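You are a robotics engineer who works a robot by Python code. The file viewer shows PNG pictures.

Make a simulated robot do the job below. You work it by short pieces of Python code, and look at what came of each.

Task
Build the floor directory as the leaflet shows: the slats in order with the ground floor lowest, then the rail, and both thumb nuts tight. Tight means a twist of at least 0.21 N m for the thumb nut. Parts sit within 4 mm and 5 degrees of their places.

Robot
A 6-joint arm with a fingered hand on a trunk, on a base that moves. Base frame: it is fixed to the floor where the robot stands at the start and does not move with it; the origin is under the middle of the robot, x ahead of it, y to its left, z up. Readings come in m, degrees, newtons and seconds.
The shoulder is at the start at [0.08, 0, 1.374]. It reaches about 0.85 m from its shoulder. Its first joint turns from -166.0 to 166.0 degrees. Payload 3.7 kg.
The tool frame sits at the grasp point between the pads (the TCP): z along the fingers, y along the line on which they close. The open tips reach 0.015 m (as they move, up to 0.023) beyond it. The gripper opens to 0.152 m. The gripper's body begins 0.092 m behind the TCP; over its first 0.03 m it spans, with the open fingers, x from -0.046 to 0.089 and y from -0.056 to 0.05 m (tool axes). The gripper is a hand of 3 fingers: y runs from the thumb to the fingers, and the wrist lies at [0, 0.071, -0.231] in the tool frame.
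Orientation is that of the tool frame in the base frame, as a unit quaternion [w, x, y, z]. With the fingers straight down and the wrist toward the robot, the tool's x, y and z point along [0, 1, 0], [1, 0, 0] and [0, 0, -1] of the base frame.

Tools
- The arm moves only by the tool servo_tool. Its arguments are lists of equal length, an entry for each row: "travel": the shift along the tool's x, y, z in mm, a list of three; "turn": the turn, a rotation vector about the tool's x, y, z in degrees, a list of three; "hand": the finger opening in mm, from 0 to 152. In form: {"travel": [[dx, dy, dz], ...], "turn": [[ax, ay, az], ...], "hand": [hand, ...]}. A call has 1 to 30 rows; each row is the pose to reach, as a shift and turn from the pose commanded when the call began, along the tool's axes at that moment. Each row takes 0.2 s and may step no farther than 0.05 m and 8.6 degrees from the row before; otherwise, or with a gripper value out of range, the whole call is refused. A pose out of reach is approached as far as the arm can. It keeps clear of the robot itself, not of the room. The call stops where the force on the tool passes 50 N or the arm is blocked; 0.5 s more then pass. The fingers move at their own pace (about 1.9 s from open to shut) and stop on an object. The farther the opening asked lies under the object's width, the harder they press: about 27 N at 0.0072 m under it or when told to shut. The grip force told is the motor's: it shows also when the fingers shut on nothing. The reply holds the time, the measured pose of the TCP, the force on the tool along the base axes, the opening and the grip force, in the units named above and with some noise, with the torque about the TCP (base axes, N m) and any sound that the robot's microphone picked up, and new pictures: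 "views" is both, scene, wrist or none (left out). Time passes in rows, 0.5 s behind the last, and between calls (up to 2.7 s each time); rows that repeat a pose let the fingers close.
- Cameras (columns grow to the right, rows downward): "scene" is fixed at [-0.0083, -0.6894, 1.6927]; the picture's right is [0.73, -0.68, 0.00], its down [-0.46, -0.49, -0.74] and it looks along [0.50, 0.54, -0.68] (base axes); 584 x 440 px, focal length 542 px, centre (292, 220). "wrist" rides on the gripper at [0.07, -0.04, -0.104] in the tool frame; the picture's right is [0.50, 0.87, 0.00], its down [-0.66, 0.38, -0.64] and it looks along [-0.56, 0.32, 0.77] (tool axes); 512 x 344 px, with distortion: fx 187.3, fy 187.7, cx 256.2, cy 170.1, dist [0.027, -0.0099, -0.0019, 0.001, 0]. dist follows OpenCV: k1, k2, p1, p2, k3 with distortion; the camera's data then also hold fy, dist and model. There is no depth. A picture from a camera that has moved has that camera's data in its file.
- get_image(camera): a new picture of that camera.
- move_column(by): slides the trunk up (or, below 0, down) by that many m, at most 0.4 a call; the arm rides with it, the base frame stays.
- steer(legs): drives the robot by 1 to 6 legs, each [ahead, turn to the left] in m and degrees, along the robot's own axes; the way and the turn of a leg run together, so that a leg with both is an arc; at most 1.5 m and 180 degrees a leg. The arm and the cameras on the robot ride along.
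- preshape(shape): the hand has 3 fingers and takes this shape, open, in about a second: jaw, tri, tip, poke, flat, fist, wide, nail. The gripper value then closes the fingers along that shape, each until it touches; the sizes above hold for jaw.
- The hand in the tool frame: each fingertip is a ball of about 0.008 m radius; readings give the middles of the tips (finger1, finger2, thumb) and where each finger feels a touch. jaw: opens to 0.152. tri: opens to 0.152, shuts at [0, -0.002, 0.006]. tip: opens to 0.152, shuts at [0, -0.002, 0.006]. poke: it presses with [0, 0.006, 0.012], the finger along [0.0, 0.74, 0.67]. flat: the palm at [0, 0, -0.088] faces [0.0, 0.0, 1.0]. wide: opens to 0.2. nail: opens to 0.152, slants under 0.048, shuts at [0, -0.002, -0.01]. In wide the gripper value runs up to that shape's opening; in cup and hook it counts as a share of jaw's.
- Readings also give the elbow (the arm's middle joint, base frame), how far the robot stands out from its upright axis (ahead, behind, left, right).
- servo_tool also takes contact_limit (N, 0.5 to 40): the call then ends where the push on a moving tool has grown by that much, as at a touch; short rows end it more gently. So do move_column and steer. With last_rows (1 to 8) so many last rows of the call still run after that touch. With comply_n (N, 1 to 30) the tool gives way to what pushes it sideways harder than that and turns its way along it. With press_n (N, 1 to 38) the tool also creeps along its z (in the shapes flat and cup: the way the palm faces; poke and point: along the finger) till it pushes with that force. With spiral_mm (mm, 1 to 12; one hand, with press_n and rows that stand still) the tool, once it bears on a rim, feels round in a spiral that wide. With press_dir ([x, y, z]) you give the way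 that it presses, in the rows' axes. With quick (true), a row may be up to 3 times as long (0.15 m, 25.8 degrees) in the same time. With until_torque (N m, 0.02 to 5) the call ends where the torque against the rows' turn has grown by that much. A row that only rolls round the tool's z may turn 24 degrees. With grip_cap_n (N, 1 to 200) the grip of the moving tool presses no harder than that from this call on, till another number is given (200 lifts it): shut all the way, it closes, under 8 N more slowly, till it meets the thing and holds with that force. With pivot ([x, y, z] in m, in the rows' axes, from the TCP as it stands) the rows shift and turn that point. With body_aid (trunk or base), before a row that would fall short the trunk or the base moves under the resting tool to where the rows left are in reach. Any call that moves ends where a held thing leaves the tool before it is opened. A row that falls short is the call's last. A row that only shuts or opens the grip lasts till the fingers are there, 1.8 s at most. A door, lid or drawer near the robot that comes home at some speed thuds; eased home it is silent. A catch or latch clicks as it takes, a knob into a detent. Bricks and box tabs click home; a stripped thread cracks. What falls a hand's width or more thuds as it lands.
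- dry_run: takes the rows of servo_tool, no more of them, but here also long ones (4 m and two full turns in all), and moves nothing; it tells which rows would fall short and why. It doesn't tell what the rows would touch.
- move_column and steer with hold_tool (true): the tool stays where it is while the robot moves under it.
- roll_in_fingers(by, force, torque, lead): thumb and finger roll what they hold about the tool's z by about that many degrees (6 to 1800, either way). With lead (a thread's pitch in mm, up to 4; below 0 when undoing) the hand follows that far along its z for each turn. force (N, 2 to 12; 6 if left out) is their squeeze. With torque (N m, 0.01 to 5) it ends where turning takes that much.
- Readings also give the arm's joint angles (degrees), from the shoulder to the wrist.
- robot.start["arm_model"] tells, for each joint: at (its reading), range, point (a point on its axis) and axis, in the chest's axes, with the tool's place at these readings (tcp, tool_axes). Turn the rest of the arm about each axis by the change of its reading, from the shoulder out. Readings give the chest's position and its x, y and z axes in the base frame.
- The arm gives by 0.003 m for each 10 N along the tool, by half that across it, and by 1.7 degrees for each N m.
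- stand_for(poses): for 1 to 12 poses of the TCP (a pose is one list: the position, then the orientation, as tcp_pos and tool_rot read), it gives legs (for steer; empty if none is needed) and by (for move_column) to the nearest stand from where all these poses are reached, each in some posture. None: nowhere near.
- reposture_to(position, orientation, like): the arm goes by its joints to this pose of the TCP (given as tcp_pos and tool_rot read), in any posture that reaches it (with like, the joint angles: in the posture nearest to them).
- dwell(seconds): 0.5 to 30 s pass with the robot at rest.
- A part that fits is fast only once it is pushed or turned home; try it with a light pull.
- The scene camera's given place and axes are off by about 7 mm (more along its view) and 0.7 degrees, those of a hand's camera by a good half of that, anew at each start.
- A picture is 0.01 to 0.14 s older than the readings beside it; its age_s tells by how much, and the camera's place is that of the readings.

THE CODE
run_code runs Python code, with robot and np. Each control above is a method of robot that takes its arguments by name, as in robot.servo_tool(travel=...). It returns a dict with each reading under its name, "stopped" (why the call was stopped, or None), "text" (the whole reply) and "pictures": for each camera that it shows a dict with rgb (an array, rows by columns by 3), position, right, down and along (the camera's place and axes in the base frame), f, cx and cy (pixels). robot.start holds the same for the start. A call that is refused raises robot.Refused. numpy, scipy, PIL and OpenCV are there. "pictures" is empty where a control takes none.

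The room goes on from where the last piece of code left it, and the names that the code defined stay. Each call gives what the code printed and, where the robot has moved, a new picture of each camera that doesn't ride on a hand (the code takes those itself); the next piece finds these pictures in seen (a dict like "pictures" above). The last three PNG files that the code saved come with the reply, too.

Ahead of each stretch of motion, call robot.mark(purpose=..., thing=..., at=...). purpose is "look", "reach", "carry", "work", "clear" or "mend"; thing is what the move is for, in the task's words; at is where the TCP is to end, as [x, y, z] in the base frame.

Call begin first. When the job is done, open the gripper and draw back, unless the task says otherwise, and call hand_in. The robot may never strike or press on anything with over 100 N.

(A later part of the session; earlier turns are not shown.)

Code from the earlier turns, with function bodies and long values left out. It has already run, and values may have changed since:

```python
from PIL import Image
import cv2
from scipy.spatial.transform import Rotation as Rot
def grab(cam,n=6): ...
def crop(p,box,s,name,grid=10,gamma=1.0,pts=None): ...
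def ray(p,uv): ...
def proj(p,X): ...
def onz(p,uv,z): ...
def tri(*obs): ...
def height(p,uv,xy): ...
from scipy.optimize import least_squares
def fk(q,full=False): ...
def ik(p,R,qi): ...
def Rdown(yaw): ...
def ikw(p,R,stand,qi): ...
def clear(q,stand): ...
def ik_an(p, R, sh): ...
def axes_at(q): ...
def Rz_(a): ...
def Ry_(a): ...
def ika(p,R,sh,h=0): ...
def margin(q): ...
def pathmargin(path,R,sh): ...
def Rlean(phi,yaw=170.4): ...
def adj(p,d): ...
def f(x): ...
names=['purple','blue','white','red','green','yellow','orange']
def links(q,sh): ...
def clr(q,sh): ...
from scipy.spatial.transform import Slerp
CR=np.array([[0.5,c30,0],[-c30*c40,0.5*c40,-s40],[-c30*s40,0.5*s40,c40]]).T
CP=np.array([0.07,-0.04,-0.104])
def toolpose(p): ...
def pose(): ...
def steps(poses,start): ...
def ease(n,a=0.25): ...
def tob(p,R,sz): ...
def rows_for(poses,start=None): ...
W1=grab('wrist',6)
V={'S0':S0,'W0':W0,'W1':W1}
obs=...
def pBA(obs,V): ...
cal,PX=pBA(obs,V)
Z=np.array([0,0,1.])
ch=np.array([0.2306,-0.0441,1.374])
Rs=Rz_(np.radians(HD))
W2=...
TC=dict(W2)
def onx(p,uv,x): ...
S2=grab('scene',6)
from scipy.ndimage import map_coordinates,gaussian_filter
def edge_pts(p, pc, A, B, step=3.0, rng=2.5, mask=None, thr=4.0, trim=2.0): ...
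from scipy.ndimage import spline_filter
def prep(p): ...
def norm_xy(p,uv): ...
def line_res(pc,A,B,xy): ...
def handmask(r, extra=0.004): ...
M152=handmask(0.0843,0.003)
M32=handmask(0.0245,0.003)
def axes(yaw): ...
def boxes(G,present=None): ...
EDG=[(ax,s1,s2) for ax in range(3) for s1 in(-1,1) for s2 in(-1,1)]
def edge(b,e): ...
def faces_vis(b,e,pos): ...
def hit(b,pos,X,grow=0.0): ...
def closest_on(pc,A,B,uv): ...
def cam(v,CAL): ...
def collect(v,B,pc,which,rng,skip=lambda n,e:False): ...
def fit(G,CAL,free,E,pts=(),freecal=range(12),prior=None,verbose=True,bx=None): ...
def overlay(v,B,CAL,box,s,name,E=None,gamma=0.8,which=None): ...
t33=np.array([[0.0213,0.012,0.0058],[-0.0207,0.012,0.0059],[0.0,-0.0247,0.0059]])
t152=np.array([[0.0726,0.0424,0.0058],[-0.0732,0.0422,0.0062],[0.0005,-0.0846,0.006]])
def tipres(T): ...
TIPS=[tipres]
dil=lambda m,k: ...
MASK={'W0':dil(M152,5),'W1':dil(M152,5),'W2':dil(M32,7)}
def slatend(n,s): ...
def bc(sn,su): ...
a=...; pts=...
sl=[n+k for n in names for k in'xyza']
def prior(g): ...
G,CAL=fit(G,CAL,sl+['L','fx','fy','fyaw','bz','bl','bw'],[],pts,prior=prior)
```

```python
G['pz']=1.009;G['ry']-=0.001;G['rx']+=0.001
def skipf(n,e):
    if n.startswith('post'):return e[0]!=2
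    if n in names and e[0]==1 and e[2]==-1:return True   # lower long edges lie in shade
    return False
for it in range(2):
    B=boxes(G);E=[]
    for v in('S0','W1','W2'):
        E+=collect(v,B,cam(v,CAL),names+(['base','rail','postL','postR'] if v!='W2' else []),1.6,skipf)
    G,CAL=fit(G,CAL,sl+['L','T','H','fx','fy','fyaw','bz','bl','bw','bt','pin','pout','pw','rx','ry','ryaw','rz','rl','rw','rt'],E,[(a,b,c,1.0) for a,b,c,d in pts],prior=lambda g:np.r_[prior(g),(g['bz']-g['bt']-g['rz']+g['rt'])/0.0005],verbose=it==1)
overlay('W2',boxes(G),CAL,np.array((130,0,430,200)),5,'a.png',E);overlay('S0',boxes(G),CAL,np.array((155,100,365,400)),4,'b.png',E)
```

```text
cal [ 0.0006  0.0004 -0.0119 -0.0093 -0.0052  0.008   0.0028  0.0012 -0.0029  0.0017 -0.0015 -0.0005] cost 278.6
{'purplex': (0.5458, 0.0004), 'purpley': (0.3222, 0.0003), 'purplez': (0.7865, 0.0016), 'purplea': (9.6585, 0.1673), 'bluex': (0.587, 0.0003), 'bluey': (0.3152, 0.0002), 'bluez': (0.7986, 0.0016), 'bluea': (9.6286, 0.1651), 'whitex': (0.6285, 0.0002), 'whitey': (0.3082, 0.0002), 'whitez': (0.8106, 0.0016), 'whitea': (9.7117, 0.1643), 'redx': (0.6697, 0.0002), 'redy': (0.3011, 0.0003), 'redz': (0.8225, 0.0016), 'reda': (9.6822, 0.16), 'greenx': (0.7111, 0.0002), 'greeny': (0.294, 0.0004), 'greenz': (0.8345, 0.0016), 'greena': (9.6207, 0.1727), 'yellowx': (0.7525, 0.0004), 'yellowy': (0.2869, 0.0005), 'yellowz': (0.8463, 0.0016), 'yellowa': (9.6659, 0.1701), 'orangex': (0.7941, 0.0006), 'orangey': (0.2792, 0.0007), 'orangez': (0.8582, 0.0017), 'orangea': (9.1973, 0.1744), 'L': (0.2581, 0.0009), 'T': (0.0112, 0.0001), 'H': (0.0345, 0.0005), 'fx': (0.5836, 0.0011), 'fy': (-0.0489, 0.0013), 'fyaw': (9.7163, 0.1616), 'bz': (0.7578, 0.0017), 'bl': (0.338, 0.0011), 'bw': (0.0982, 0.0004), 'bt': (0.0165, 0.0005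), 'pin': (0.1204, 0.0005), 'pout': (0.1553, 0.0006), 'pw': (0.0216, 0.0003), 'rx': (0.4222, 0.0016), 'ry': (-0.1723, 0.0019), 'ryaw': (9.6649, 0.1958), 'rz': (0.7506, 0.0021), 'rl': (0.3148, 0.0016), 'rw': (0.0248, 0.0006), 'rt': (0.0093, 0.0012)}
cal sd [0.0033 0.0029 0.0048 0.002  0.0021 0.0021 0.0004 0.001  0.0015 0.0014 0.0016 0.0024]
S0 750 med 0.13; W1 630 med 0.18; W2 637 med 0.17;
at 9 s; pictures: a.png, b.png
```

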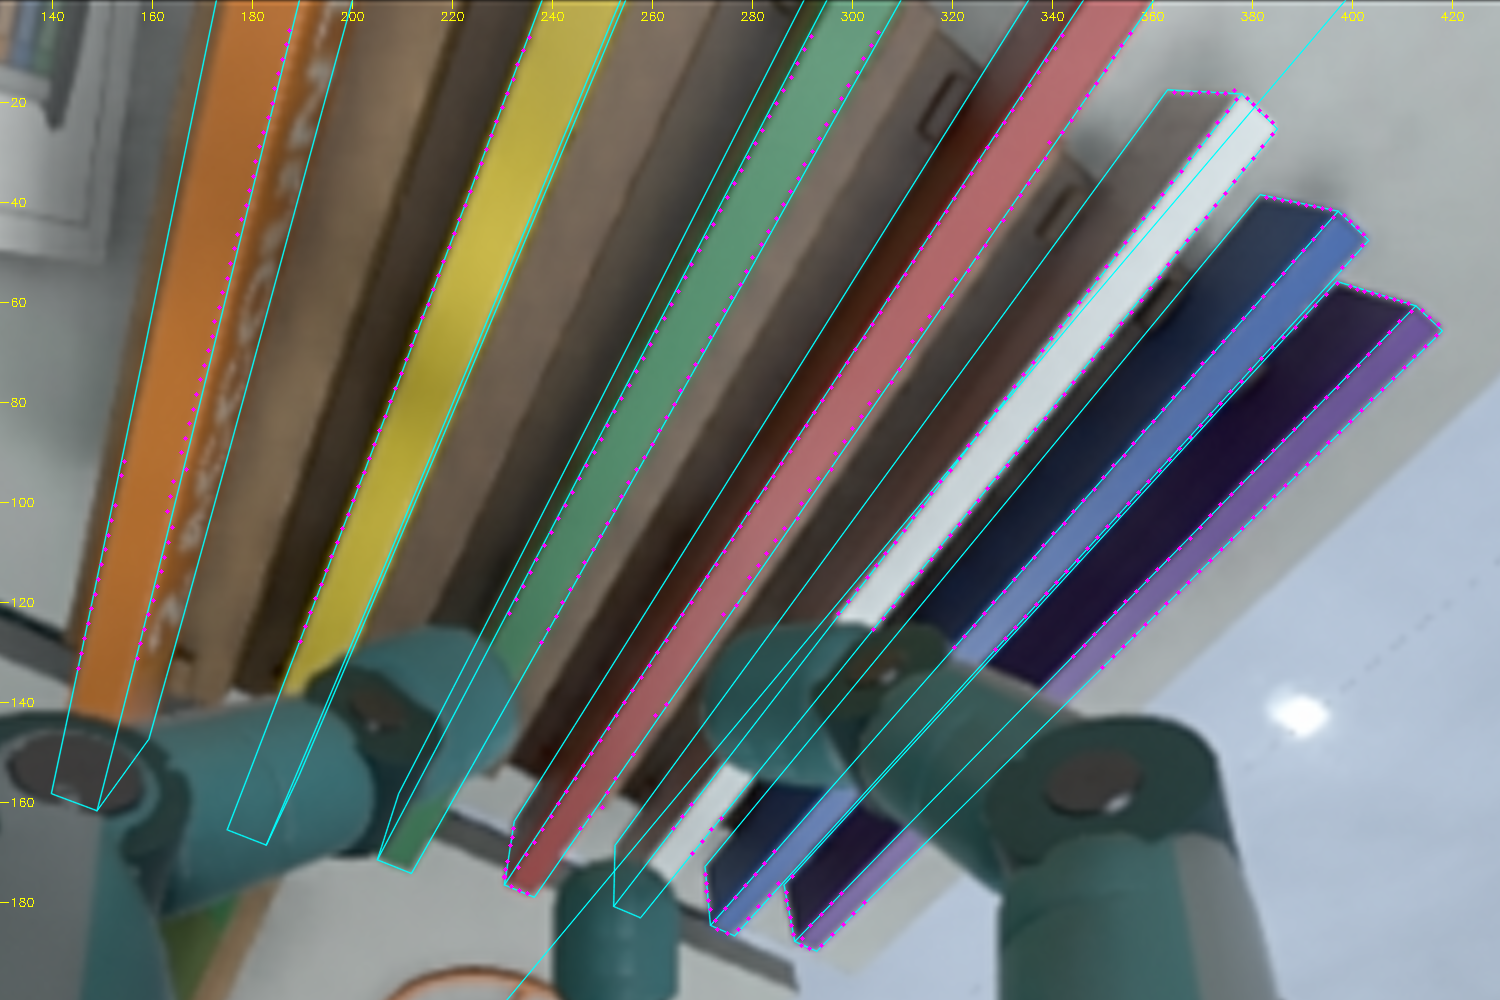

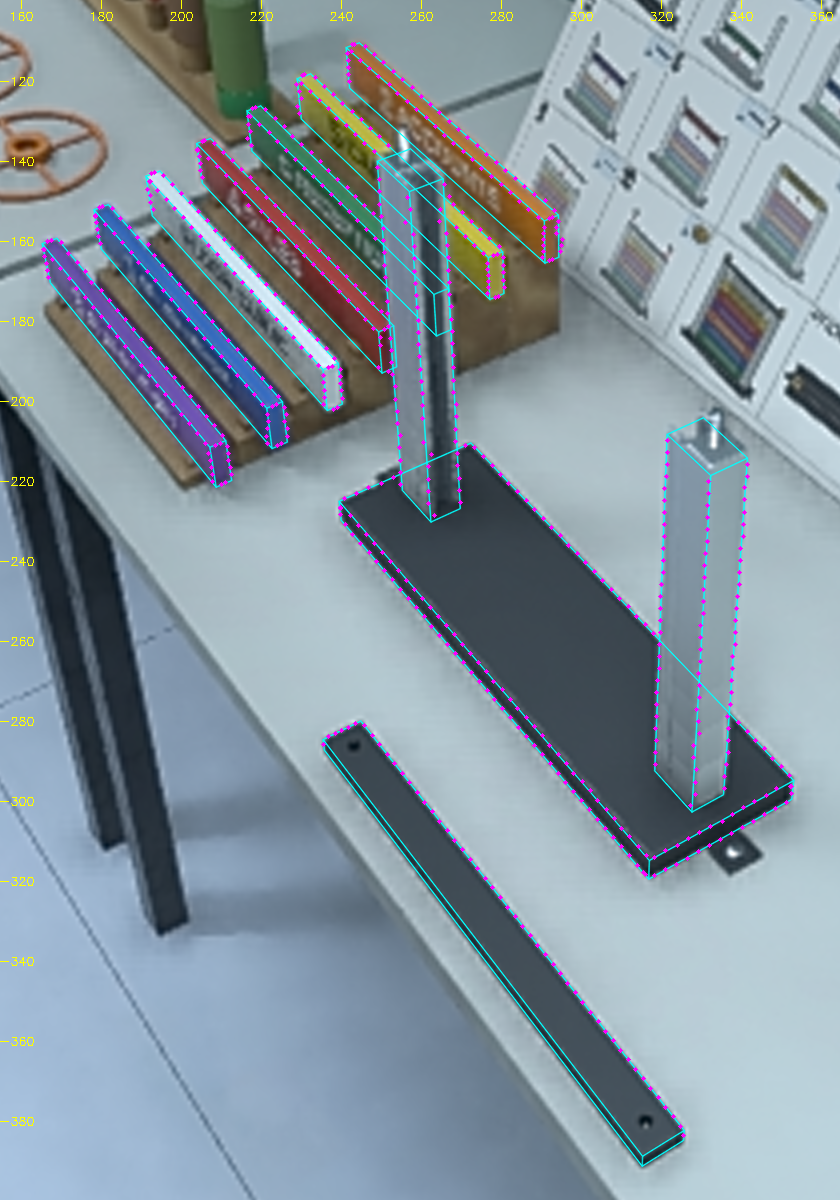

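```python
YAW=9.67;A_=axes(YAW);N,U=A_[:,0],A_[:,1];RB=Rdown(180-YAW)
LOG=[]
def go(way,hand,n=None,speed=0.15,start=None,hold=0,show=False,**kw):
    # way: list of (pos,R) passed on a smooth curve; hand: number or list of (share,opening)
    st=start if start is not None else pose()
    W=[st]+[(np.array(p,float),R) for p,R in way]
    P=np.array([w[0] for w in W]);RR=Rot.from_matrix([w[1] for w in W])
    d=np.maximum(np.linalg.norm(np.diff(P,axis=0),axis=1),np.array([(RR[i].inv()*RR[i+1]).magnitude() for i in range(len(W)-1)])*0.2)+1e-6
    s=np.r_[0,np.cumsum(d)]
    if n is None:n=int(np.clip(np.ceil(s[-1]/speed/0.2)+1,2,30-hold))
    t=ease(n)*s[-1];t[-1]=s[-1]
    from scipy.interpolate import PchipInterpolator
    pos=PchipInterpolator(s,P)(t);rr=Slerp(s,RR)(t).as_matrix()
    poses=list(zip(pos,rr));poses+=[poses[-1]]*hold
    tr,tu=rows_for(poses,st)
    h=[float(hand)]*len(poses) if np.isscalar(hand) else np.interp(np.r_[t/s[-1],[1]*hold],*zip(*hand)).tolist()
    if show:return poses,tr,tu,h
    r=robot.servo_tool(travel=tr,turn=tu,hand=h,**kw);LOG.append(r);brief(r,W[-1]);return r
def brief(r,tgt=None):
    p,R=pose()
    print('t',r['clock'],'stop',r['stopped'],'F',r['ft_force'],'M',r['moment'],'w',r['gripper_width'],'ff',r['finger_force'],'tips',r['fingertips'],'q',r['joint angles'],'trunk',r['chest position'][2])
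    known=('clock','tcp_pos','tool_rot','ft_force','moment','gripper_width','finger_force','shape','fingertips','joint angles','elbow','trunk travel','robot x','stands out','chest','joints allow')
    for l in r['text'].split('\n'):
        if not l.startswith(known):print('  >',l)
    print('  pose',p,'read',r['tcp_pos'],'' if tgt is None else 'err mm (n,u,z) %s rot %s'%((np.array([N,U,Z])@(p-tgt[0])*1000).round(2),np.degrees(np.array([N,U,Z])@Rot.from_matrix(R@tgt[1].T).as_rotvec()).round(2)))
def top(n):return np.array([G[n+'x'],G[n+'y'],G[n+'z']])
tg=top('green')-0.0058*N
r=go([(tg+Z*0.028,RB)],[(0,33),(0.5,26)],speed=0.1)
V['W3']=prep(grab('wrist',6));MASK['W3']=dil(handmask(0.021,0.003),9)
overlay('W3',boxes(G),CAL,np.array((100,0,460,260)),4,'a.png',which=names)
```

```text
t 10.5 stop None F [-0.7, 0.3, -0.4] M [0.0, 0.02, -0.01] w 0.0259 ff 0.1 tips [[0.0178, 0.0101, 0.0061], [-0.0183, 0.0097, 0.0067], [0.0001, -0.0211, 0.006]] q [-71.4, 39.3, 0.0, 50.1, -36.0, -69.9, -114.2] trunk 1.3736
  pose [0.7058 0.2953 0.8634] read [0.7044, 0.2958, 0.8633] err mm (n,u,z) [0.42 0.34 0.9 ] rot [ 0.23 -0.18  0.  ]
at 10 s; pictures: scene, a.png
```

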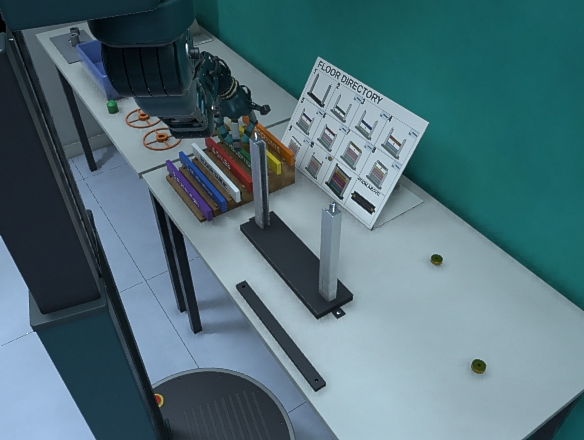

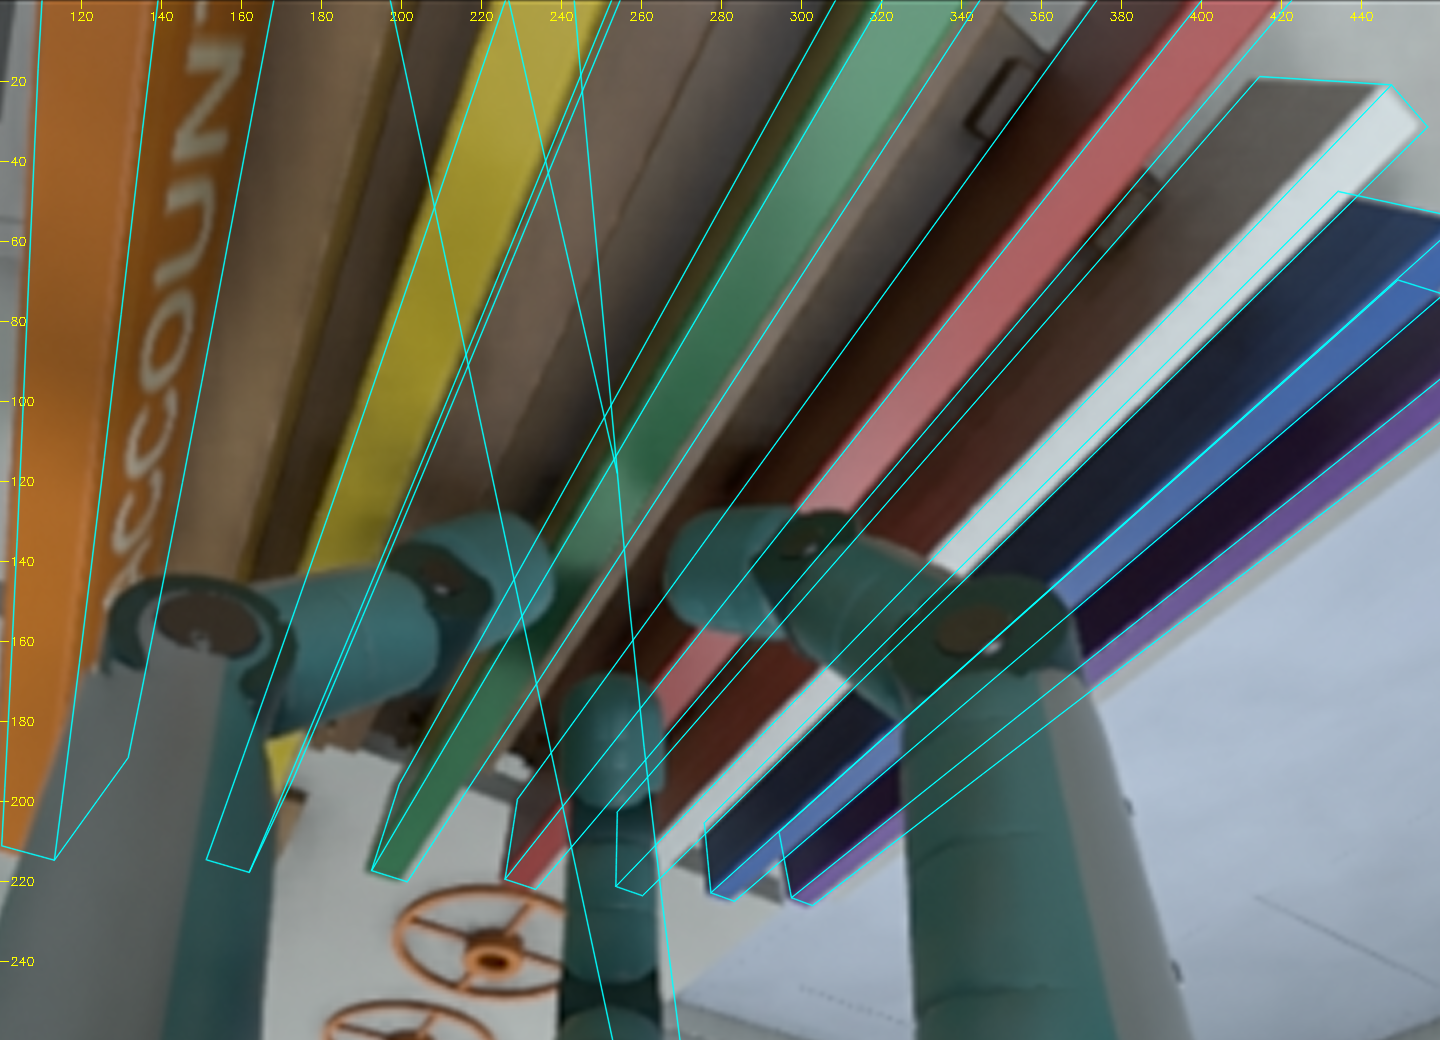

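```python
allfree=sl+['L','T','H','fx','fy','fyaw','bz','bl','bw','bt','pin','pout','pw','rx','ry','ryaw','rz','rl','rw','rt']
G['orangea']=9.67
pr2=lambda g:np.r_[prior(g),(g['bz']-g['bt']-g['rz']+g['rt'])/0.0005,[(g[n+'a']-g['fyaw'])/0.1 for n in names]]
for it,rg in enumerate((3.5,2.5,1.6)):
    B=boxes(G);E=[]
    for v in('S0','W1','W2','W3'):
        E+=collect(v,B,cam(v,CAL),names+(['base','rail','postL','postR'] if v in('S0','W1') else []),rg if v=='W3' else 1.6,lambda n,e:skipf(n,e) or (n=='orange' and v in('W2','W3')))
    G,CAL=fit(G,CAL,allfree,E,[(a,b,c,1.0) for a,b,c,d in pts],prior=pr2,verbose=it==2)
overlay('W3',boxes(G),CAL,np.array((100,0,460,260)),4,'a.png',E,which=names)
print(tipres(adj(TC,CAL[6:12])))
```

```text
cal [ 0.0145  0.0089 -0.0063 -0.002  -0.0143 -0.0018  0.0057  0.0021 -0.0037  0.0037 -0.0054 -0.0164] cost 359.8
{'purplex': (0.5454, 0.0003), 'purpley': (0.3213, 0.0005), 'purplez': (0.7854, 0.0009), 'purplea': (8.8803, 0.32), 'bluex': (0.5867, 0.0003), 'bluey': (0.3146, 0.0003), 'bluez': (0.7981, 0.0009), 'bluea': (8.9389, 0.3182), 'whitex': (0.6281, 0.0003), 'whitey': (0.308, 0.0002), 'whitez': (0.8106, 0.0009), 'whitea': (9.0209, 0.3186), 'redx': (0.6694, 0.0003), 'redy': (0.3024, 0.0003), 'redz': (0.8228, 0.0009), 'reda': (9.0985, 0.3173), 'greenx': (0.7108, 0.0004), 'greeny': (0.2964, 0.0005), 'greenz': (0.8348, 0.0009), 'greena': (9.2909, 0.3187), 'yellowx': (0.7526, 0.0004), 'yellowy': (0.2891, 0.0007), 'yellowz': (0.8463, 0.0009), 'yellowa': (9.0244, 0.3213), 'orangex': (0.7942, 0.0006), 'orangey': (0.2825, 0.001), 'orangez': (0.8577, 0.001), 'orangea': (8.9127, 0.329), 'L': (0.2592, 0.0004), 'T': (0.0111, 0.0001), 'H': (0.034, 0.0005), 'fx': (0.5871, 0.0023), 'fy': (-0.0497, 0.0006), 'fyaw': (9.0338, 0.3183), 'bz': (0.7578, 0.001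), 'bl': (0.3383, 0.0007), 'bw': (0.0979, 0.0004), 'bt': (0.0164, 0.0005), 'pin': (0.1204, 0.0004), 'pout': (0.1552, 0.0004), 'pw': (0.0217, 0.0003), 'rx': (0.4258, 0.003), 'ry': (-0.1767, 0.0015), 'ryaw': (9.1047, 0.3377), 'rz': (0.7532, 0.0015), 'rl': (0.3126, 0.0019), 'rw': (0.0256, 0.0007), 'rt': (0.0118, 0.0013)}
cal sd [0.0068 0.0031 0.0028 0.0021 0.0042 0.0038 0.0009 0.0006 0.0008 0.0007 0.0035 0.0043]
S0 750 med 0.13; W1 606 med 0.2; W2 579 med 0.2; W3 738 med 0.2; 
[-5.6438 -6.0631 -3.2259 -0.0755 -4.6999 -5.7028 -0.039   6.4578]
at 10 s; pictures: a.png
```

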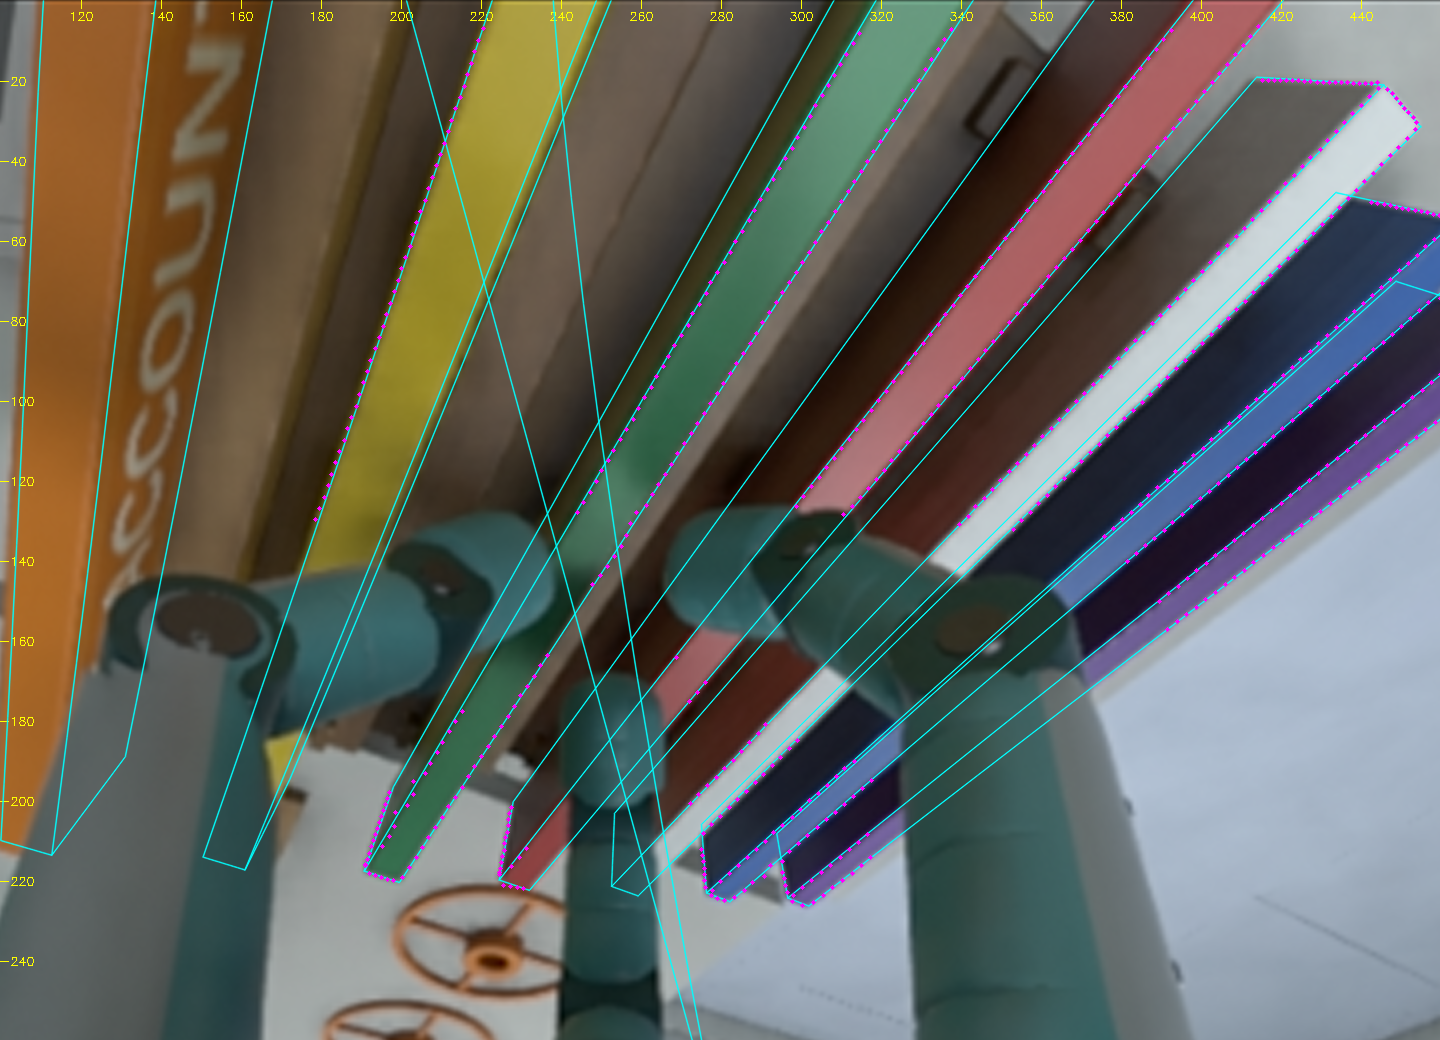

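```python
DV={}
def cam(v,CAL,dv=None):
    if v[0]=='S':return adj(V[v],CAL[:6])
    return adj(V[v],CAL[6:12]+(DV.get(v,np.zeros(6)) if dv is None else dv))
def truepose(v,CAL):
    c=cam(v,CAL);T=adj(TC,CAL[6:12]);R=np.stack([c['right'],c['down'],c['along']],1)@np.stack([T['right'],T['down'],T['along']])
    return c['position']-R@T['position'],R
def fit(G,CAL,free,E,pts=(),freecal=range(12),prior=None,verbose=True,bx=None,fv=None,sv=(0.0008,0.002),nfev=20):
    bx=bx or boxes
    vs=sorted(set(e[0] for e in E)|set(p[0] for p in pts));fv=[v for v in vs if v[0]=='W'] if fv is None else fv
    freecal=list(freecal);nf=len(free);nc=nf+len(freecal)
    x0=np.r_[[G[k] for k in free],CAL[freecal],np.ravel([DV.get(v,np.zeros(6)) for v in fv])]
    sc=np.array([0.1 if k.endswith(('a','yaw')) else 0.001 for k in free]+[0.001]*(len(x0)-nf))
    def un(x):
        g=dict(G);g.update(zip(free,x[:nf]));c=CAL.copy();c[freecal]=x[nf:nc];return g,c,dict(zip(fv,x[nc:].reshape(-1,6)))
    keys=sorted(set((n,e) for v,n,e,uv,xy in E));ki={k:i for i,k in enumerate(keys)}
    if E:
        ei=np.array([ki[(n,e)] for v,n,e,uv,xy in E]);vi=np.array([vs.index(e[0]) for e in E]);idx=np.concatenate([[i]*len(e[4]) for i,e in enumerate(E)])
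        XY=np.concatenate([e[4] for e in E]);wt=np.concatenate([[min(1,np.sqrt(8/len(e[4])))/0.3]*len(e[4]) for e in E])
    def lines(g,C):
        B=bx(g);AB=np.array([edge(B[n],e) for n,e in keys])
        Rc=np.array([np.stack([C[v]['right'],C[v]['down'],C[v]['along']]) for v in vs]);Pc=np.array([C[v]['position'] for v in vs]);F=np.array([C[v]['f'] for v in vs])
        l=np.einsum('ijk,ik->ij',Rc[vi],np.cross(AB[ei,0]-Pc[vi],AB[ei,1]-Pc[vi]));l*=(F[vi]/np.hypot(l[:,0],l[:,1]))[:,None];l=l[idx]
        return (XY*l[:,:2]).sum(1)+l[:,2]
    rob=lambda r:np.sign(r)*np.sqrt(2*(np.sqrt(1+(r/0.7)**2)-1))*0.7
    def f(x):
        g,c,dv=un(x);C={v:cam(v,c,dv.get(v)) for v in vs}
        r=[rob(lines(g,C)*wt)] if E else []
        for v,fn,uv,sg in pts:r.append(rob((proj(C[v],fn(g))[0]-uv)/sg))
        if freecal:
            T=adj(TC,c[6:12])
            for fn in TIPS:r.append(np.atleast_1d(fn(T)))
            r+=[c[:3]/0.006,c[3:6]/0.008,c[6:9]/0.003,c[9:12]/0.005]
        r.append((x[:nf]-x0[:nf])/sc[:nf]/20)
        for d in dv.values():r+=[d[:3]/sv[0],d[3:]/sv[1]]
        if prior:r.append(prior(g))
        return np.concatenate(r)
    s=least_squares(f,x0,x_scale=sc,max_nfev=nfev)
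    g,c,dv=un(s.x);DV.update(dv);sd=np.sqrt(np.diag(np.linalg.pinv((s.jac*sc).T@(s.jac*sc))))*sc
    if verbose:
        if freecal:print('cal',c,'\ncal sd',sd[nf:nc])
        print('cost',round(s.cost,1),{k:(round(float(g[k]),4),round(float(d),4)) for k,d in zip(free,sd)})
        if E:rr=lines(g,{v:cam(v,c) for v in vs})
        for i,v in enumerate(vs):
            m=(vi[idx]==i) if E else np.zeros(0,bool)
            if m.any():print(v,m.sum(),'med',np.median(abs(rr[m])).round(2),DV.get(v,np.zeros(6))*1000)
    return g,c
CAL=np.array([0.0006,0.0004,-0.0119,-0.0093,-0.0052,0.008,0.0028,0.0012,-0.0029,0.0017,-0.0015,-0.0005])
for it in range(2):
    G,CAL=fit(G,CAL,allfree,E,[(a,b,c,1.0) for a,b,c,d in pts],prior=pr2,verbose=it==1)
    B=boxes(G);E=[]
    for v in('S0','W1','W2','W3'):
        E+=collect(v,B,cam(v,CAL),names+(['base','rail','postL','postR'] if v in('S0','W1') else []),1.6,lambda n,e:skipf(n,e) or (n=='orange' and v in('W2','W3')))
print(tipres(adj(TC,CAL[6:12])))
def nuz(p):return (np.array([N,U,Z])@p*1000).round(2)
def rerr(R,R2):return np.degrees(np.array([N,U,Z])@Rot.from_matrix(R@R2.T).as_rotvec()).round(2)
for v,q in(('W2',[-71.4,39.8,0,68,-33.6,-85.5,-125.3]),('W3',[-71.4,39.3,0,50.1,-36,-69.9,-114.2])):
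    p,R=fk(np.array(q));a=truepose(v,CAL);b=toolpose(V[v])
    print(v,'vision',a[0],rerr(a[1],RB),'given',b[0],rerr(b[1],RB),'fk',Rs@p+ch,rerr(Rs@R,RB))
print(nuz(truepose('W3',CAL)[0]-top('green')))
```

```text
cal [-0.003   0.0023 -0.0058 -0.008  -0.0033  0.0095  0.0027  0.0016 -0.0013  0.0049 -0.001   0.001 ] 
cal sd [0.0028 0.0027 0.0043 0.0017 0.0017 0.0017 0.0004 0.0005 0.001  0.0015 0.0019 0.0018]
cost 304.8 {'purplex': (0.5462, 0.0006), 'purpley': (0.3223, 0.0006), 'purplez': (0.7858, 0.0011), 'purplea': (9.7949, 0.1305), 'bluex': (0.5874, 0.0006), 'bluey': (0.3153, 0.0006), 'bluez': (0.7979, 0.0011), 'bluea': (9.8001, 0.129), 'whitex': (0.6288, 0.0006), 'whitey': (0.3084, 0.0006), 'whitez': (0.8098, 0.001), 'whitea': (9.8191, 0.1288), 'redx': (0.6699, 0.0006), 'redy': (0.3014, 0.0006), 'redz': (0.8217, 0.001), 'reda': (9.7981, 0.1254), 'greenx': (0.7111, 0.0006), 'greeny': (0.2942, 0.0006), 'greenz': (0.8336, 0.001), 'greena': (9.8751, 0.1253), 'yellowx': (0.7526, 0.0006), 'yellowy': (0.2868, 0.0007), 'yellowz': (0.8454, 0.001), 'yellowa': (9.7817, 0.1321), 'orangex': (0.7938, 0.0007), 'orangey': (0.2794, 0.0008), 'orangez': (0.8572, 0.0011), 'orangea': (9.7299, 0.1397), 'L': (0.2574, 0.0008), 'T': (0.0111, 0.0001), 'H': (0.0344, 0.0004), 'fx': (0.5834, 0.001), 'fy': (-0.0473, 0.0014), 'fyaw': (9.813, 0.1251), 'bz': (0.7567, 0.0012), 'bl': (0.3368, 0.0011), 'bw': (0.0978, 0.0004), 'bt': (0.0164, 0.0004), 'pin': (0.1198, 0.0005), 'pout': (0.1546, 0.0006), 'pw': (0.0215, 0.0003), 'rx': (0.4224, 0.0015), 'ry': (-0.169, 0.0019), 'ryaw': (9.8506, 0.175), 'rz': (0.7489, 0.0016), 'rl': (0.3131, 0.0018), 'rw': (0.0251, 0.0006), 'rt': (0.0086, 0.0012)}
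S0 753 med 0.13 [0. 0. 0. 0. 0. 0.]
W1 629 med 0.18 [ 0.52   -0.134   0.2229 -0.6225 -1.0187  0.5722]
W2 579 med 0.15 [-0.374   0.2789 -0.1642  0.903  -0.2043 -0.8731]
W3 740 med 0.15 [ 0.8735 -0.0834  0.2375  1.704   2.1382 -1.0427]
[ 0.2168 -0.1174 -1.856   0.3824 -0.9256  0.2886  1.8246  1.5719]
W2 vision [0.7043 0.2945 0.9495] [-0.25  0.03  0.19] given [0.7039 0.2944 0.9493] [-0.22  0.09  0.16] fk [0.7034 0.2957 0.9503] [-0.28  0.05  0.08]
W3 vision [0.7048 0.2948 0.863 ] [ 0.12 -0.18  0.13] given [0.7058 0.2953 0.8634] [ 0.23 -0.18  0.  ] fk [0.7044 0.2969 0.8641] [ 0.22 -0.24  0.02]
[-6.34 -0.43 29.4 ]
at 10 s; pictures: none, as the robot has not moved
```

```python
YAW=9.8;A_=axes(YAW);N,U=A_[:,0],A_[:,1];RB=Rdown(180-YAW)
st=truepose('W3',CAL);tg=top('green')-0.0058*N-0.001*Z
r=go([(tg,RB)],26,n=6,start=st,contact_limit=4)
V['W4']=prep(grab('wrist',6));MASK['W4']=MASK['W3']
def locate(v,B,which,rngs=(3,1.6),verbose=True,skip=None):
    global G
    for i,rg in enumerate(rngs):
        E_=collect(v,B,cam(v,CAL),which,rg,skip or skipf)
        fit(G,CAL,[],E_,freecal=[],verbose=verbose and i==len(rngs)-1,bx=lambda g:B)
    return E_
E4=locate('W4',boxes(G),[n for n in names if n!='orange'])
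p,R=truepose('W4',CAL);print(nuz(p-top('green')),rerr(R,RB))
overlay('W4',boxes(G),CAL,np.array((120,40,400,260)),5,'a.png',which=[])
```

```text
t 12.2 stop None F [-1.1, 0.4, -0.5] M [-0.03, -0.01, 0.01] w 0.0259 ff 0.2 tips [[0.0178, 0.0101, 0.0061], [-0.0183, 0.0097, 0.0067], [0.0001, -0.0211, 0.006]] q [-71.4, 42.6, 0.0, 36.8, -38.7, -62.4, -107.3] trunk 1.3736
  pose [0.7054 0.2969 0.8349] read [0.7053, 0.2976, 0.8338] err mm (n,u,z) [-0.28  1.77  2.31] rot [ 0.12 -0.1  -0.36]
cost 107.0 {}
W4 741 med 0.24 [ 0.6918 -2.7222  0.49   -1.4611 -4.3798 -0.6819]
[-5.37  0.32 -0.69] [ 0.3  -0.25 -0.49]
at 12 s; pictures: scene, a.png
```

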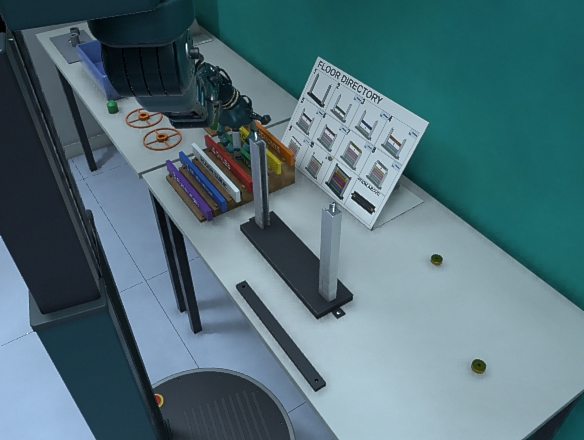

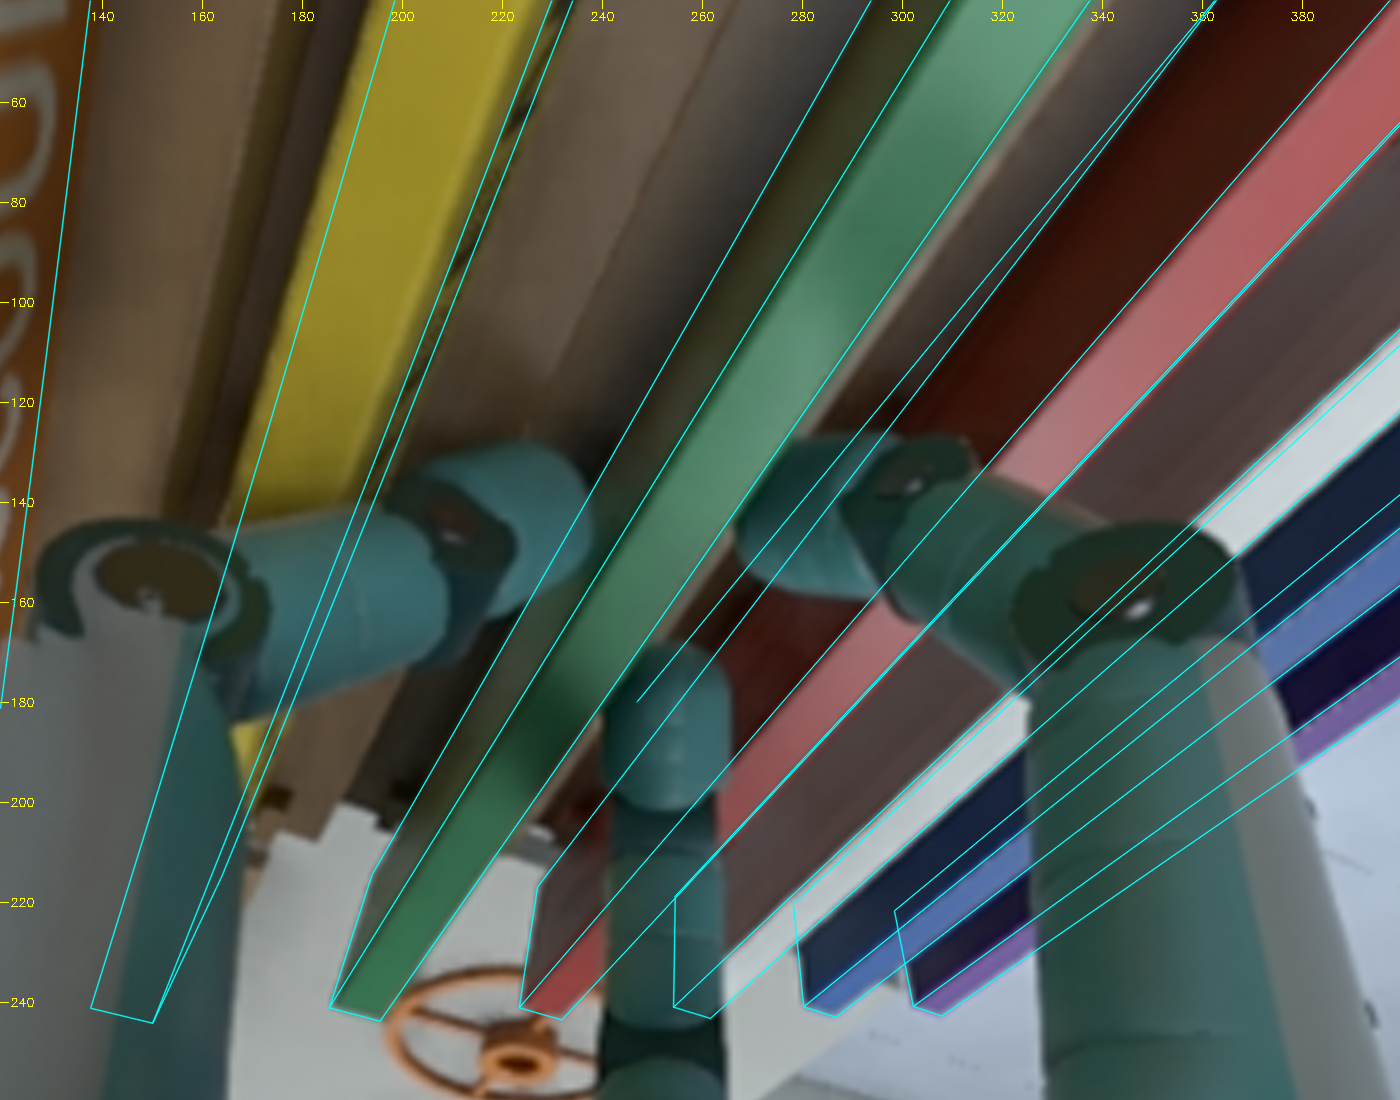

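```python
r=robot.servo_tool(travel=[[0,0,0]]*2,turn=[[0,0,0]]*2,hand=[8,8]);brief(r)
V['W5']=prep(grab('wrist',6));MASK['W5']=MASK['W3'];DV['W5']=DV['W4'].copy()
E5=locate('W5',boxes(G),['red','white','blue','purple'])
p,R=truepose('W5',CAL);print(nuz(p-top('green')),rerr(R,RB))
overlay('W5',boxes(G),CAL,np.array((120,40,400,260)),5,'a.png',which=['green','yellow'])
```

```text
t 13.3 stop None F [-0.7, 0.8, 0.0] M [-0.03, 0.04, 0.03] w 0.015 ff 27.1 tips [[0.0072, 0.0044, 0.0027], [-0.0066, 0.004, 0.0036], [0.0, -0.0189, 0.0075]] q [-71.4, 42.5, 0.0, 37.0, -38.6, -62.4, -107.4] trunk 1.3735
  > mean force: [-0.05, 0.15, 0.1]
  > touch: [[0.0065, -0.0009, 0.0073], [-0.0055, -0.0012, 0.0083], [-0.0004, -0.0149, 0.007]]
  pose [0.705  0.2969 0.8346] read [0.7049, 0.2975, 0.8336] 
cost 32.4 {}
W5 592 med 0.17 [-1.3239 -1.3783  0.5328  2.199   1.6027 -2.8459]
[-5.02  1.42 -0.46] [ 0.   -0.14 -0.17]
at 13 s; pictures: scene, a.png
```

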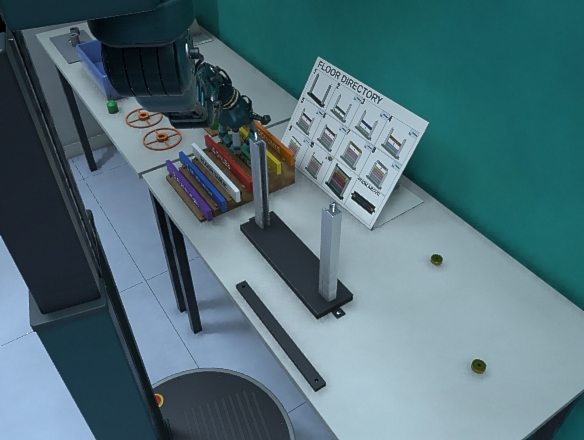

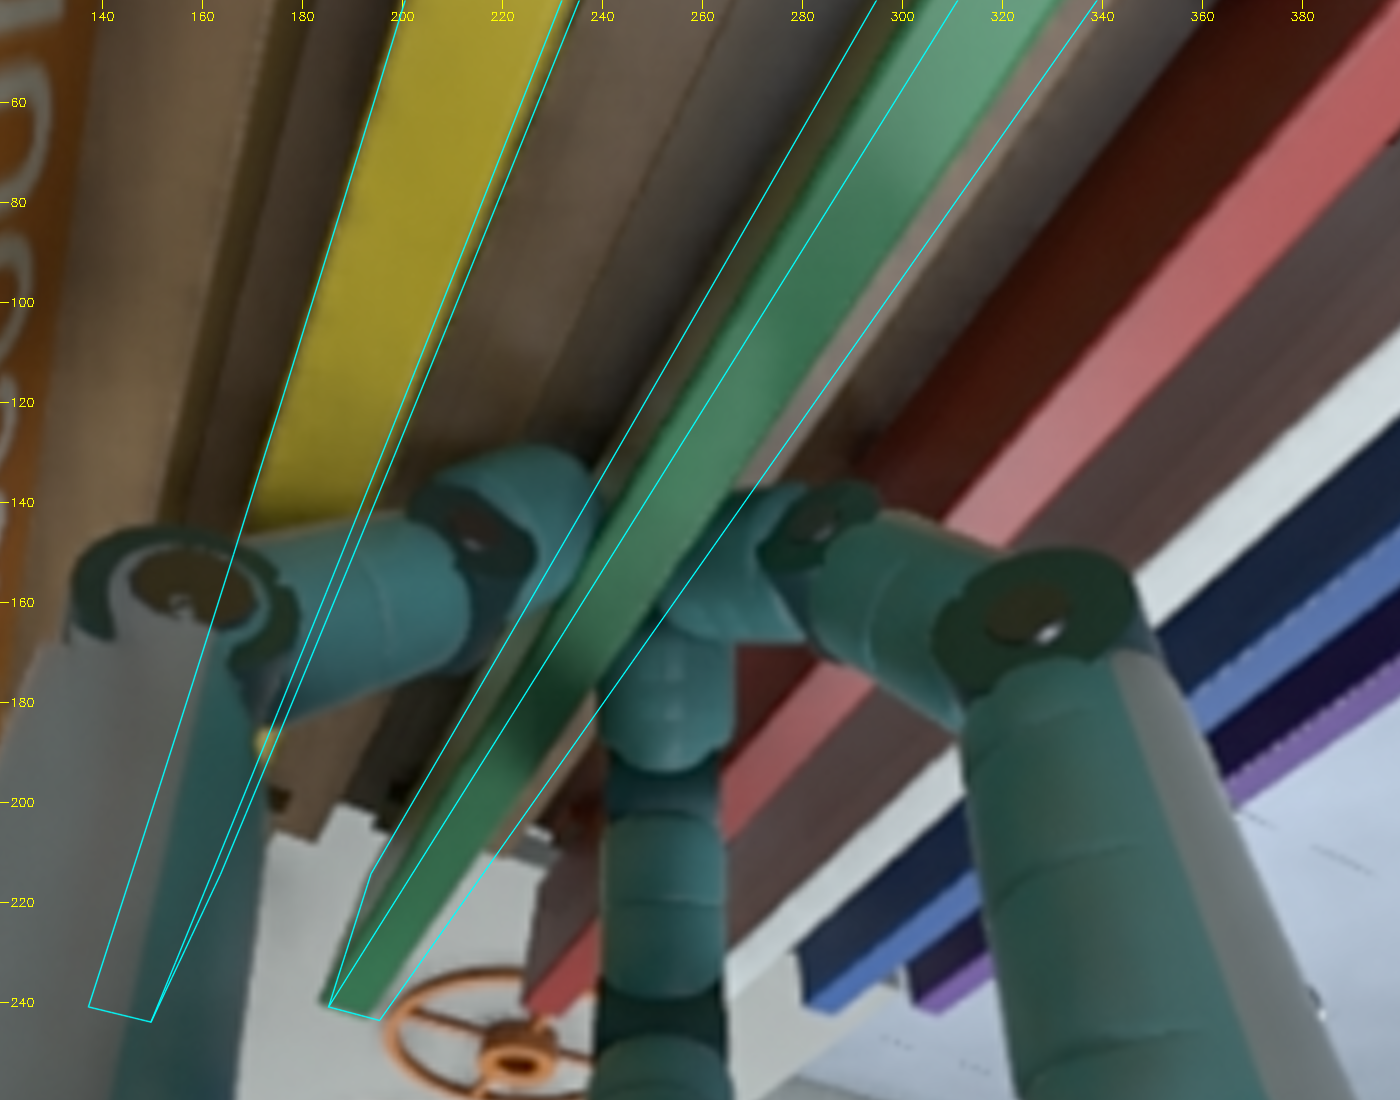

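```python
robot.mark(purpose='carry',thing='ground floor slat (green, G Reception)',at=[0.577,-0.046,0.791])
r=robot.move_column(by=0.09);brief(r)
V['W6']=prep(grab('wrist',6));MASK['W6']=MASK['W3'];V['S6']=prep(grab('scene',6))
crop(V['W6'],(120,0,400,280),4,'a.png',grid=20,gamma=0.7)
crop(V['S6'],(190,60,300,190),8,'b.png',gamma=0.7)
```

```text
t 15.0 stop None F [0.7, -0.3, -0.7] M [-0.01, -0.01, 0.06] w 0.0151 ff 26.9 tips [[0.0064, 0.0034, 0.0015], [-0.0054, 0.0035, 0.0013], [0.0, -0.0189, 0.0075]] q [-71.3, 42.2, 0.0, 37.9, -38.5, -62.9, -107.9] trunk 1.461
  > touch: [[0.0051, -0.0005, 0.0075], [-0.0049, -0.0006, 0.0067], [0.0003, -0.0136, 0.0073]]
  pose [0.7065 0.2972 0.9229] read [0.706, 0.2974, 0.9222]
at 15 s; pictures: scene, a.png, b.png
```

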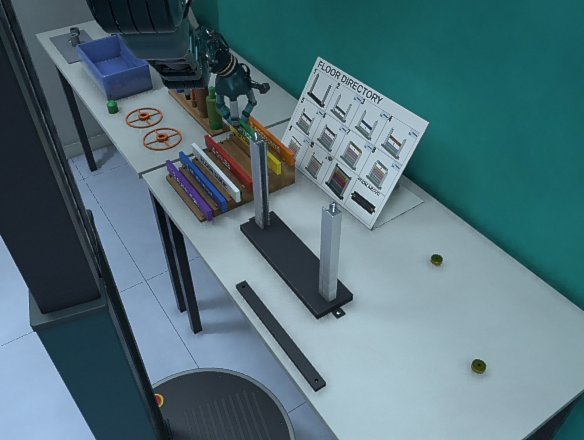

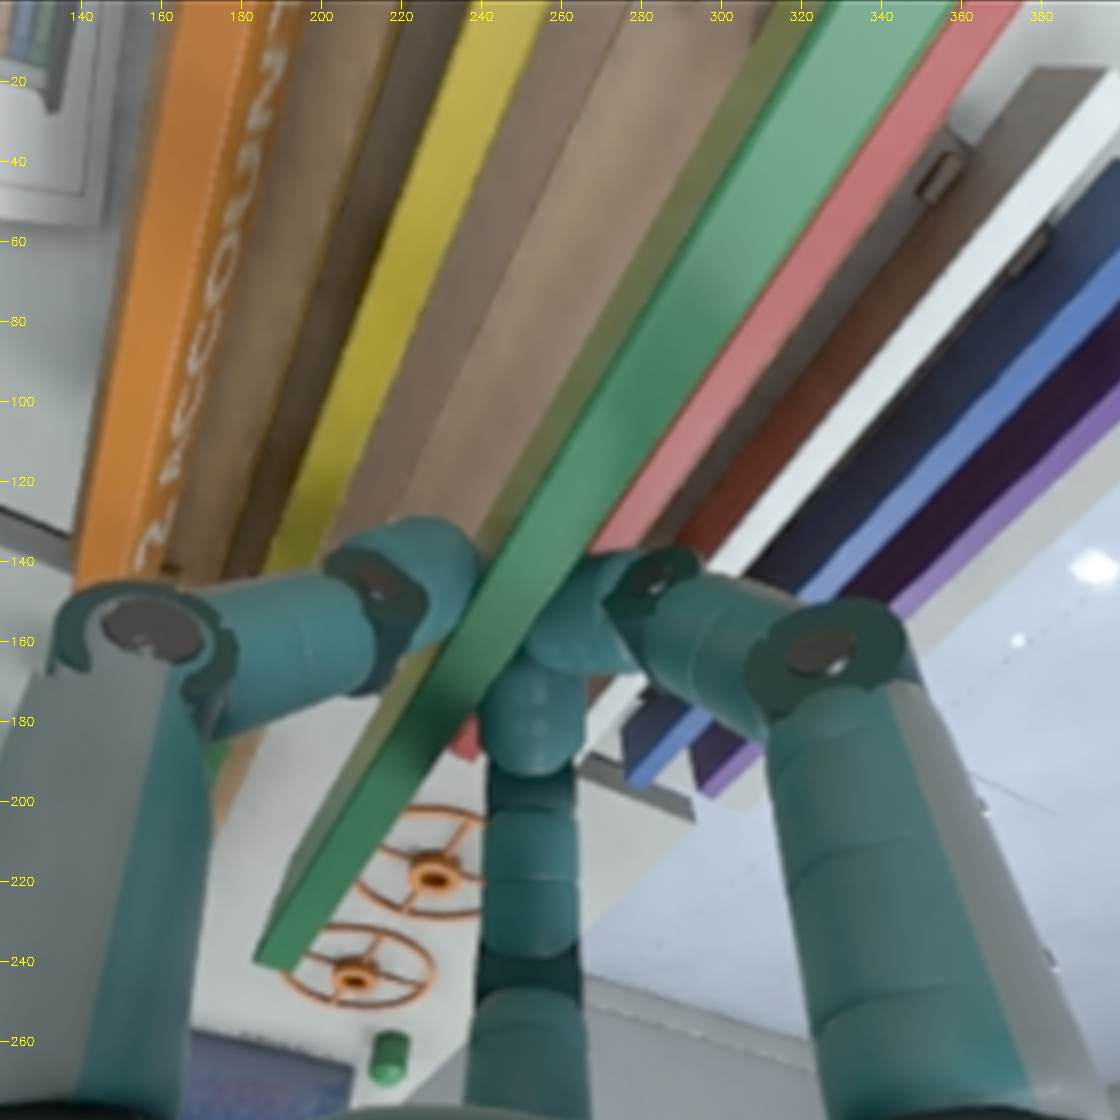

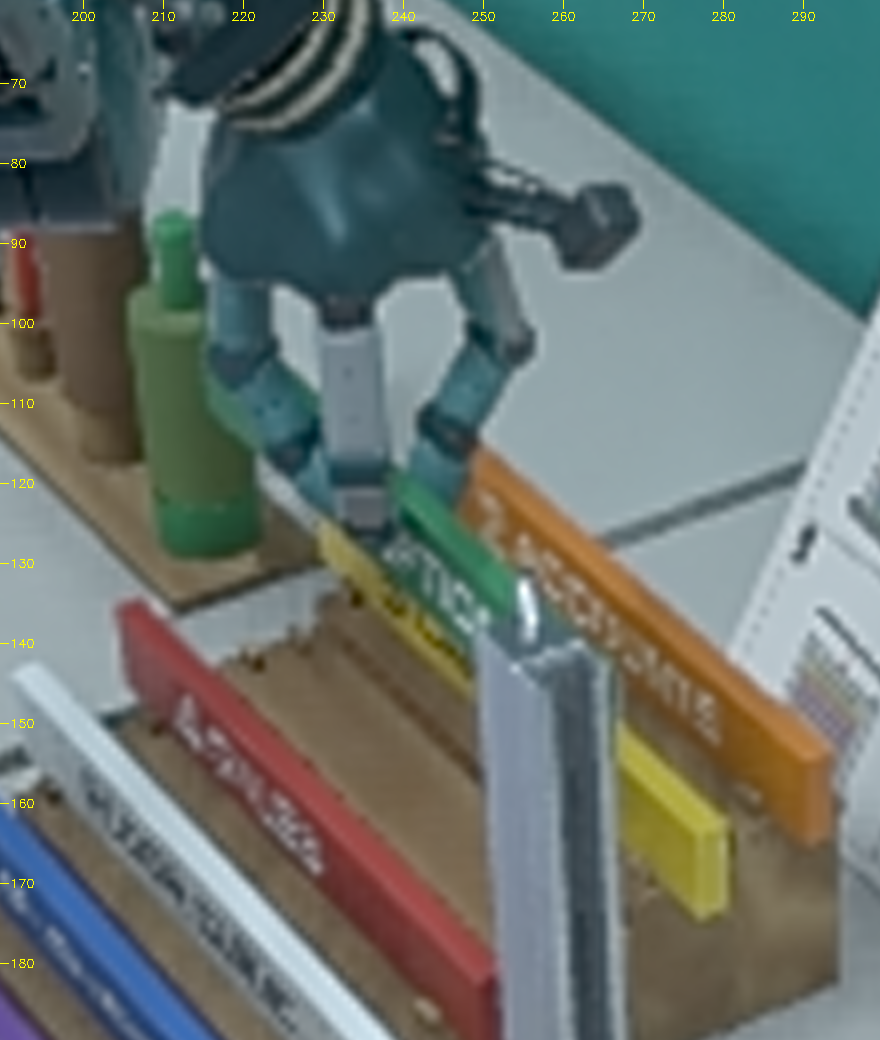

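```python
def heldbox(g,tp):
    # hx,hy,hz: middle of the slat's top in the tool frame; h?a: turns about the tool's axes in degrees
    p,R=tp;Rl=Rot.from_rotvec(np.radians([g['hxa'],g['hya'],g['hza']])).as_matrix()
    A=R@Rl@np.array([[0,-1,0],[-1,0,0],[0,0,-1.]]).T   # n,u,z of the slat
    c=p+R@np.array([g['hx'],g['hy'],g['hz']])-A[:,2]*g['H']/2
    return (c,A,np.array([g['T'],g['L'],g['H']])/2)
HK=['hx','hy','hz','hxa','hya','hza']
G.update(hx=0.001,hy=-0.008,hz=-0.001,hxa=-5.0,hya=0.0,hza=0.0)
def gripmask():
    m=np.zeros((344,512),np.uint8)
    cv2.fillPoly(m,[np.array([[60,344],[120,160],[135,140],[200,133],[222,125],[238,128],[243,142],[238,162],[215,178],[180,190],[176,272],[150,344]])],1)
    cv2.fillPoly(m,[np.array([[236,172],[248,157],[263,135],[296,132],[320,143],[345,145],[356,170],[420,344],[230,344],[234,200]])],1)
    cv2.rectangle(m,(0,272),(511,343),1,-1)
    return m>0
MG=gripmask()
def fit_held(v,rngs=(4,2.5,1.6),verbose=True,extra=None):
    global G
    tp=truepose(v,CAL);bx=lambda g:{'held':heldbox(g,tp)}
    for i,rg in enumerate(rngs):
        Eh=collect(v,bx(G),cam(v,CAL),['held'],rg)
        G,_=fit(G,CAL,HK,Eh,freecal=[],fv=[],bx=bx,verbose=verbose and i==len(rngs)-1)
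    return Eh,bx(G)
for v in('W5','W6'):
    MASK[v]=MG
    Eh,Bh=fit_held(v);overlay(v,Bh,CAL,np.array((170,0,370,260)),4,v+'.png',Eh)
```

```text
cost 20.6 {'hx': (0.0007, 0.0039), 'hy': (-0.0066, 0.0003), 'hz': (0.0028, 0.0009), 'hxa': (-2.5234, 0.2109), 'hya': (-1.3826, 0.6653), 'hza': (0.2483, 0.1495)}
W5 238 med 0.14 [-1.3239 -1.3783  0.5328  2.199   1.6027 -2.8459]
cost 22.0 {'hx': (-0.0066, 0.0044), 'hy': (-0.0076, 0.0003), 'hz': (-0.0006, 0.0011), 'hxa': (-1.3109, 0.1993), 'hya': (1.809, 0.6302), 'hza': (-0.301, 0.1487)}
W6 238 med 0.2 [0. 0. 0. 0. 0. 0.]
at 15 s; pictures: W5.png, W6.png
```

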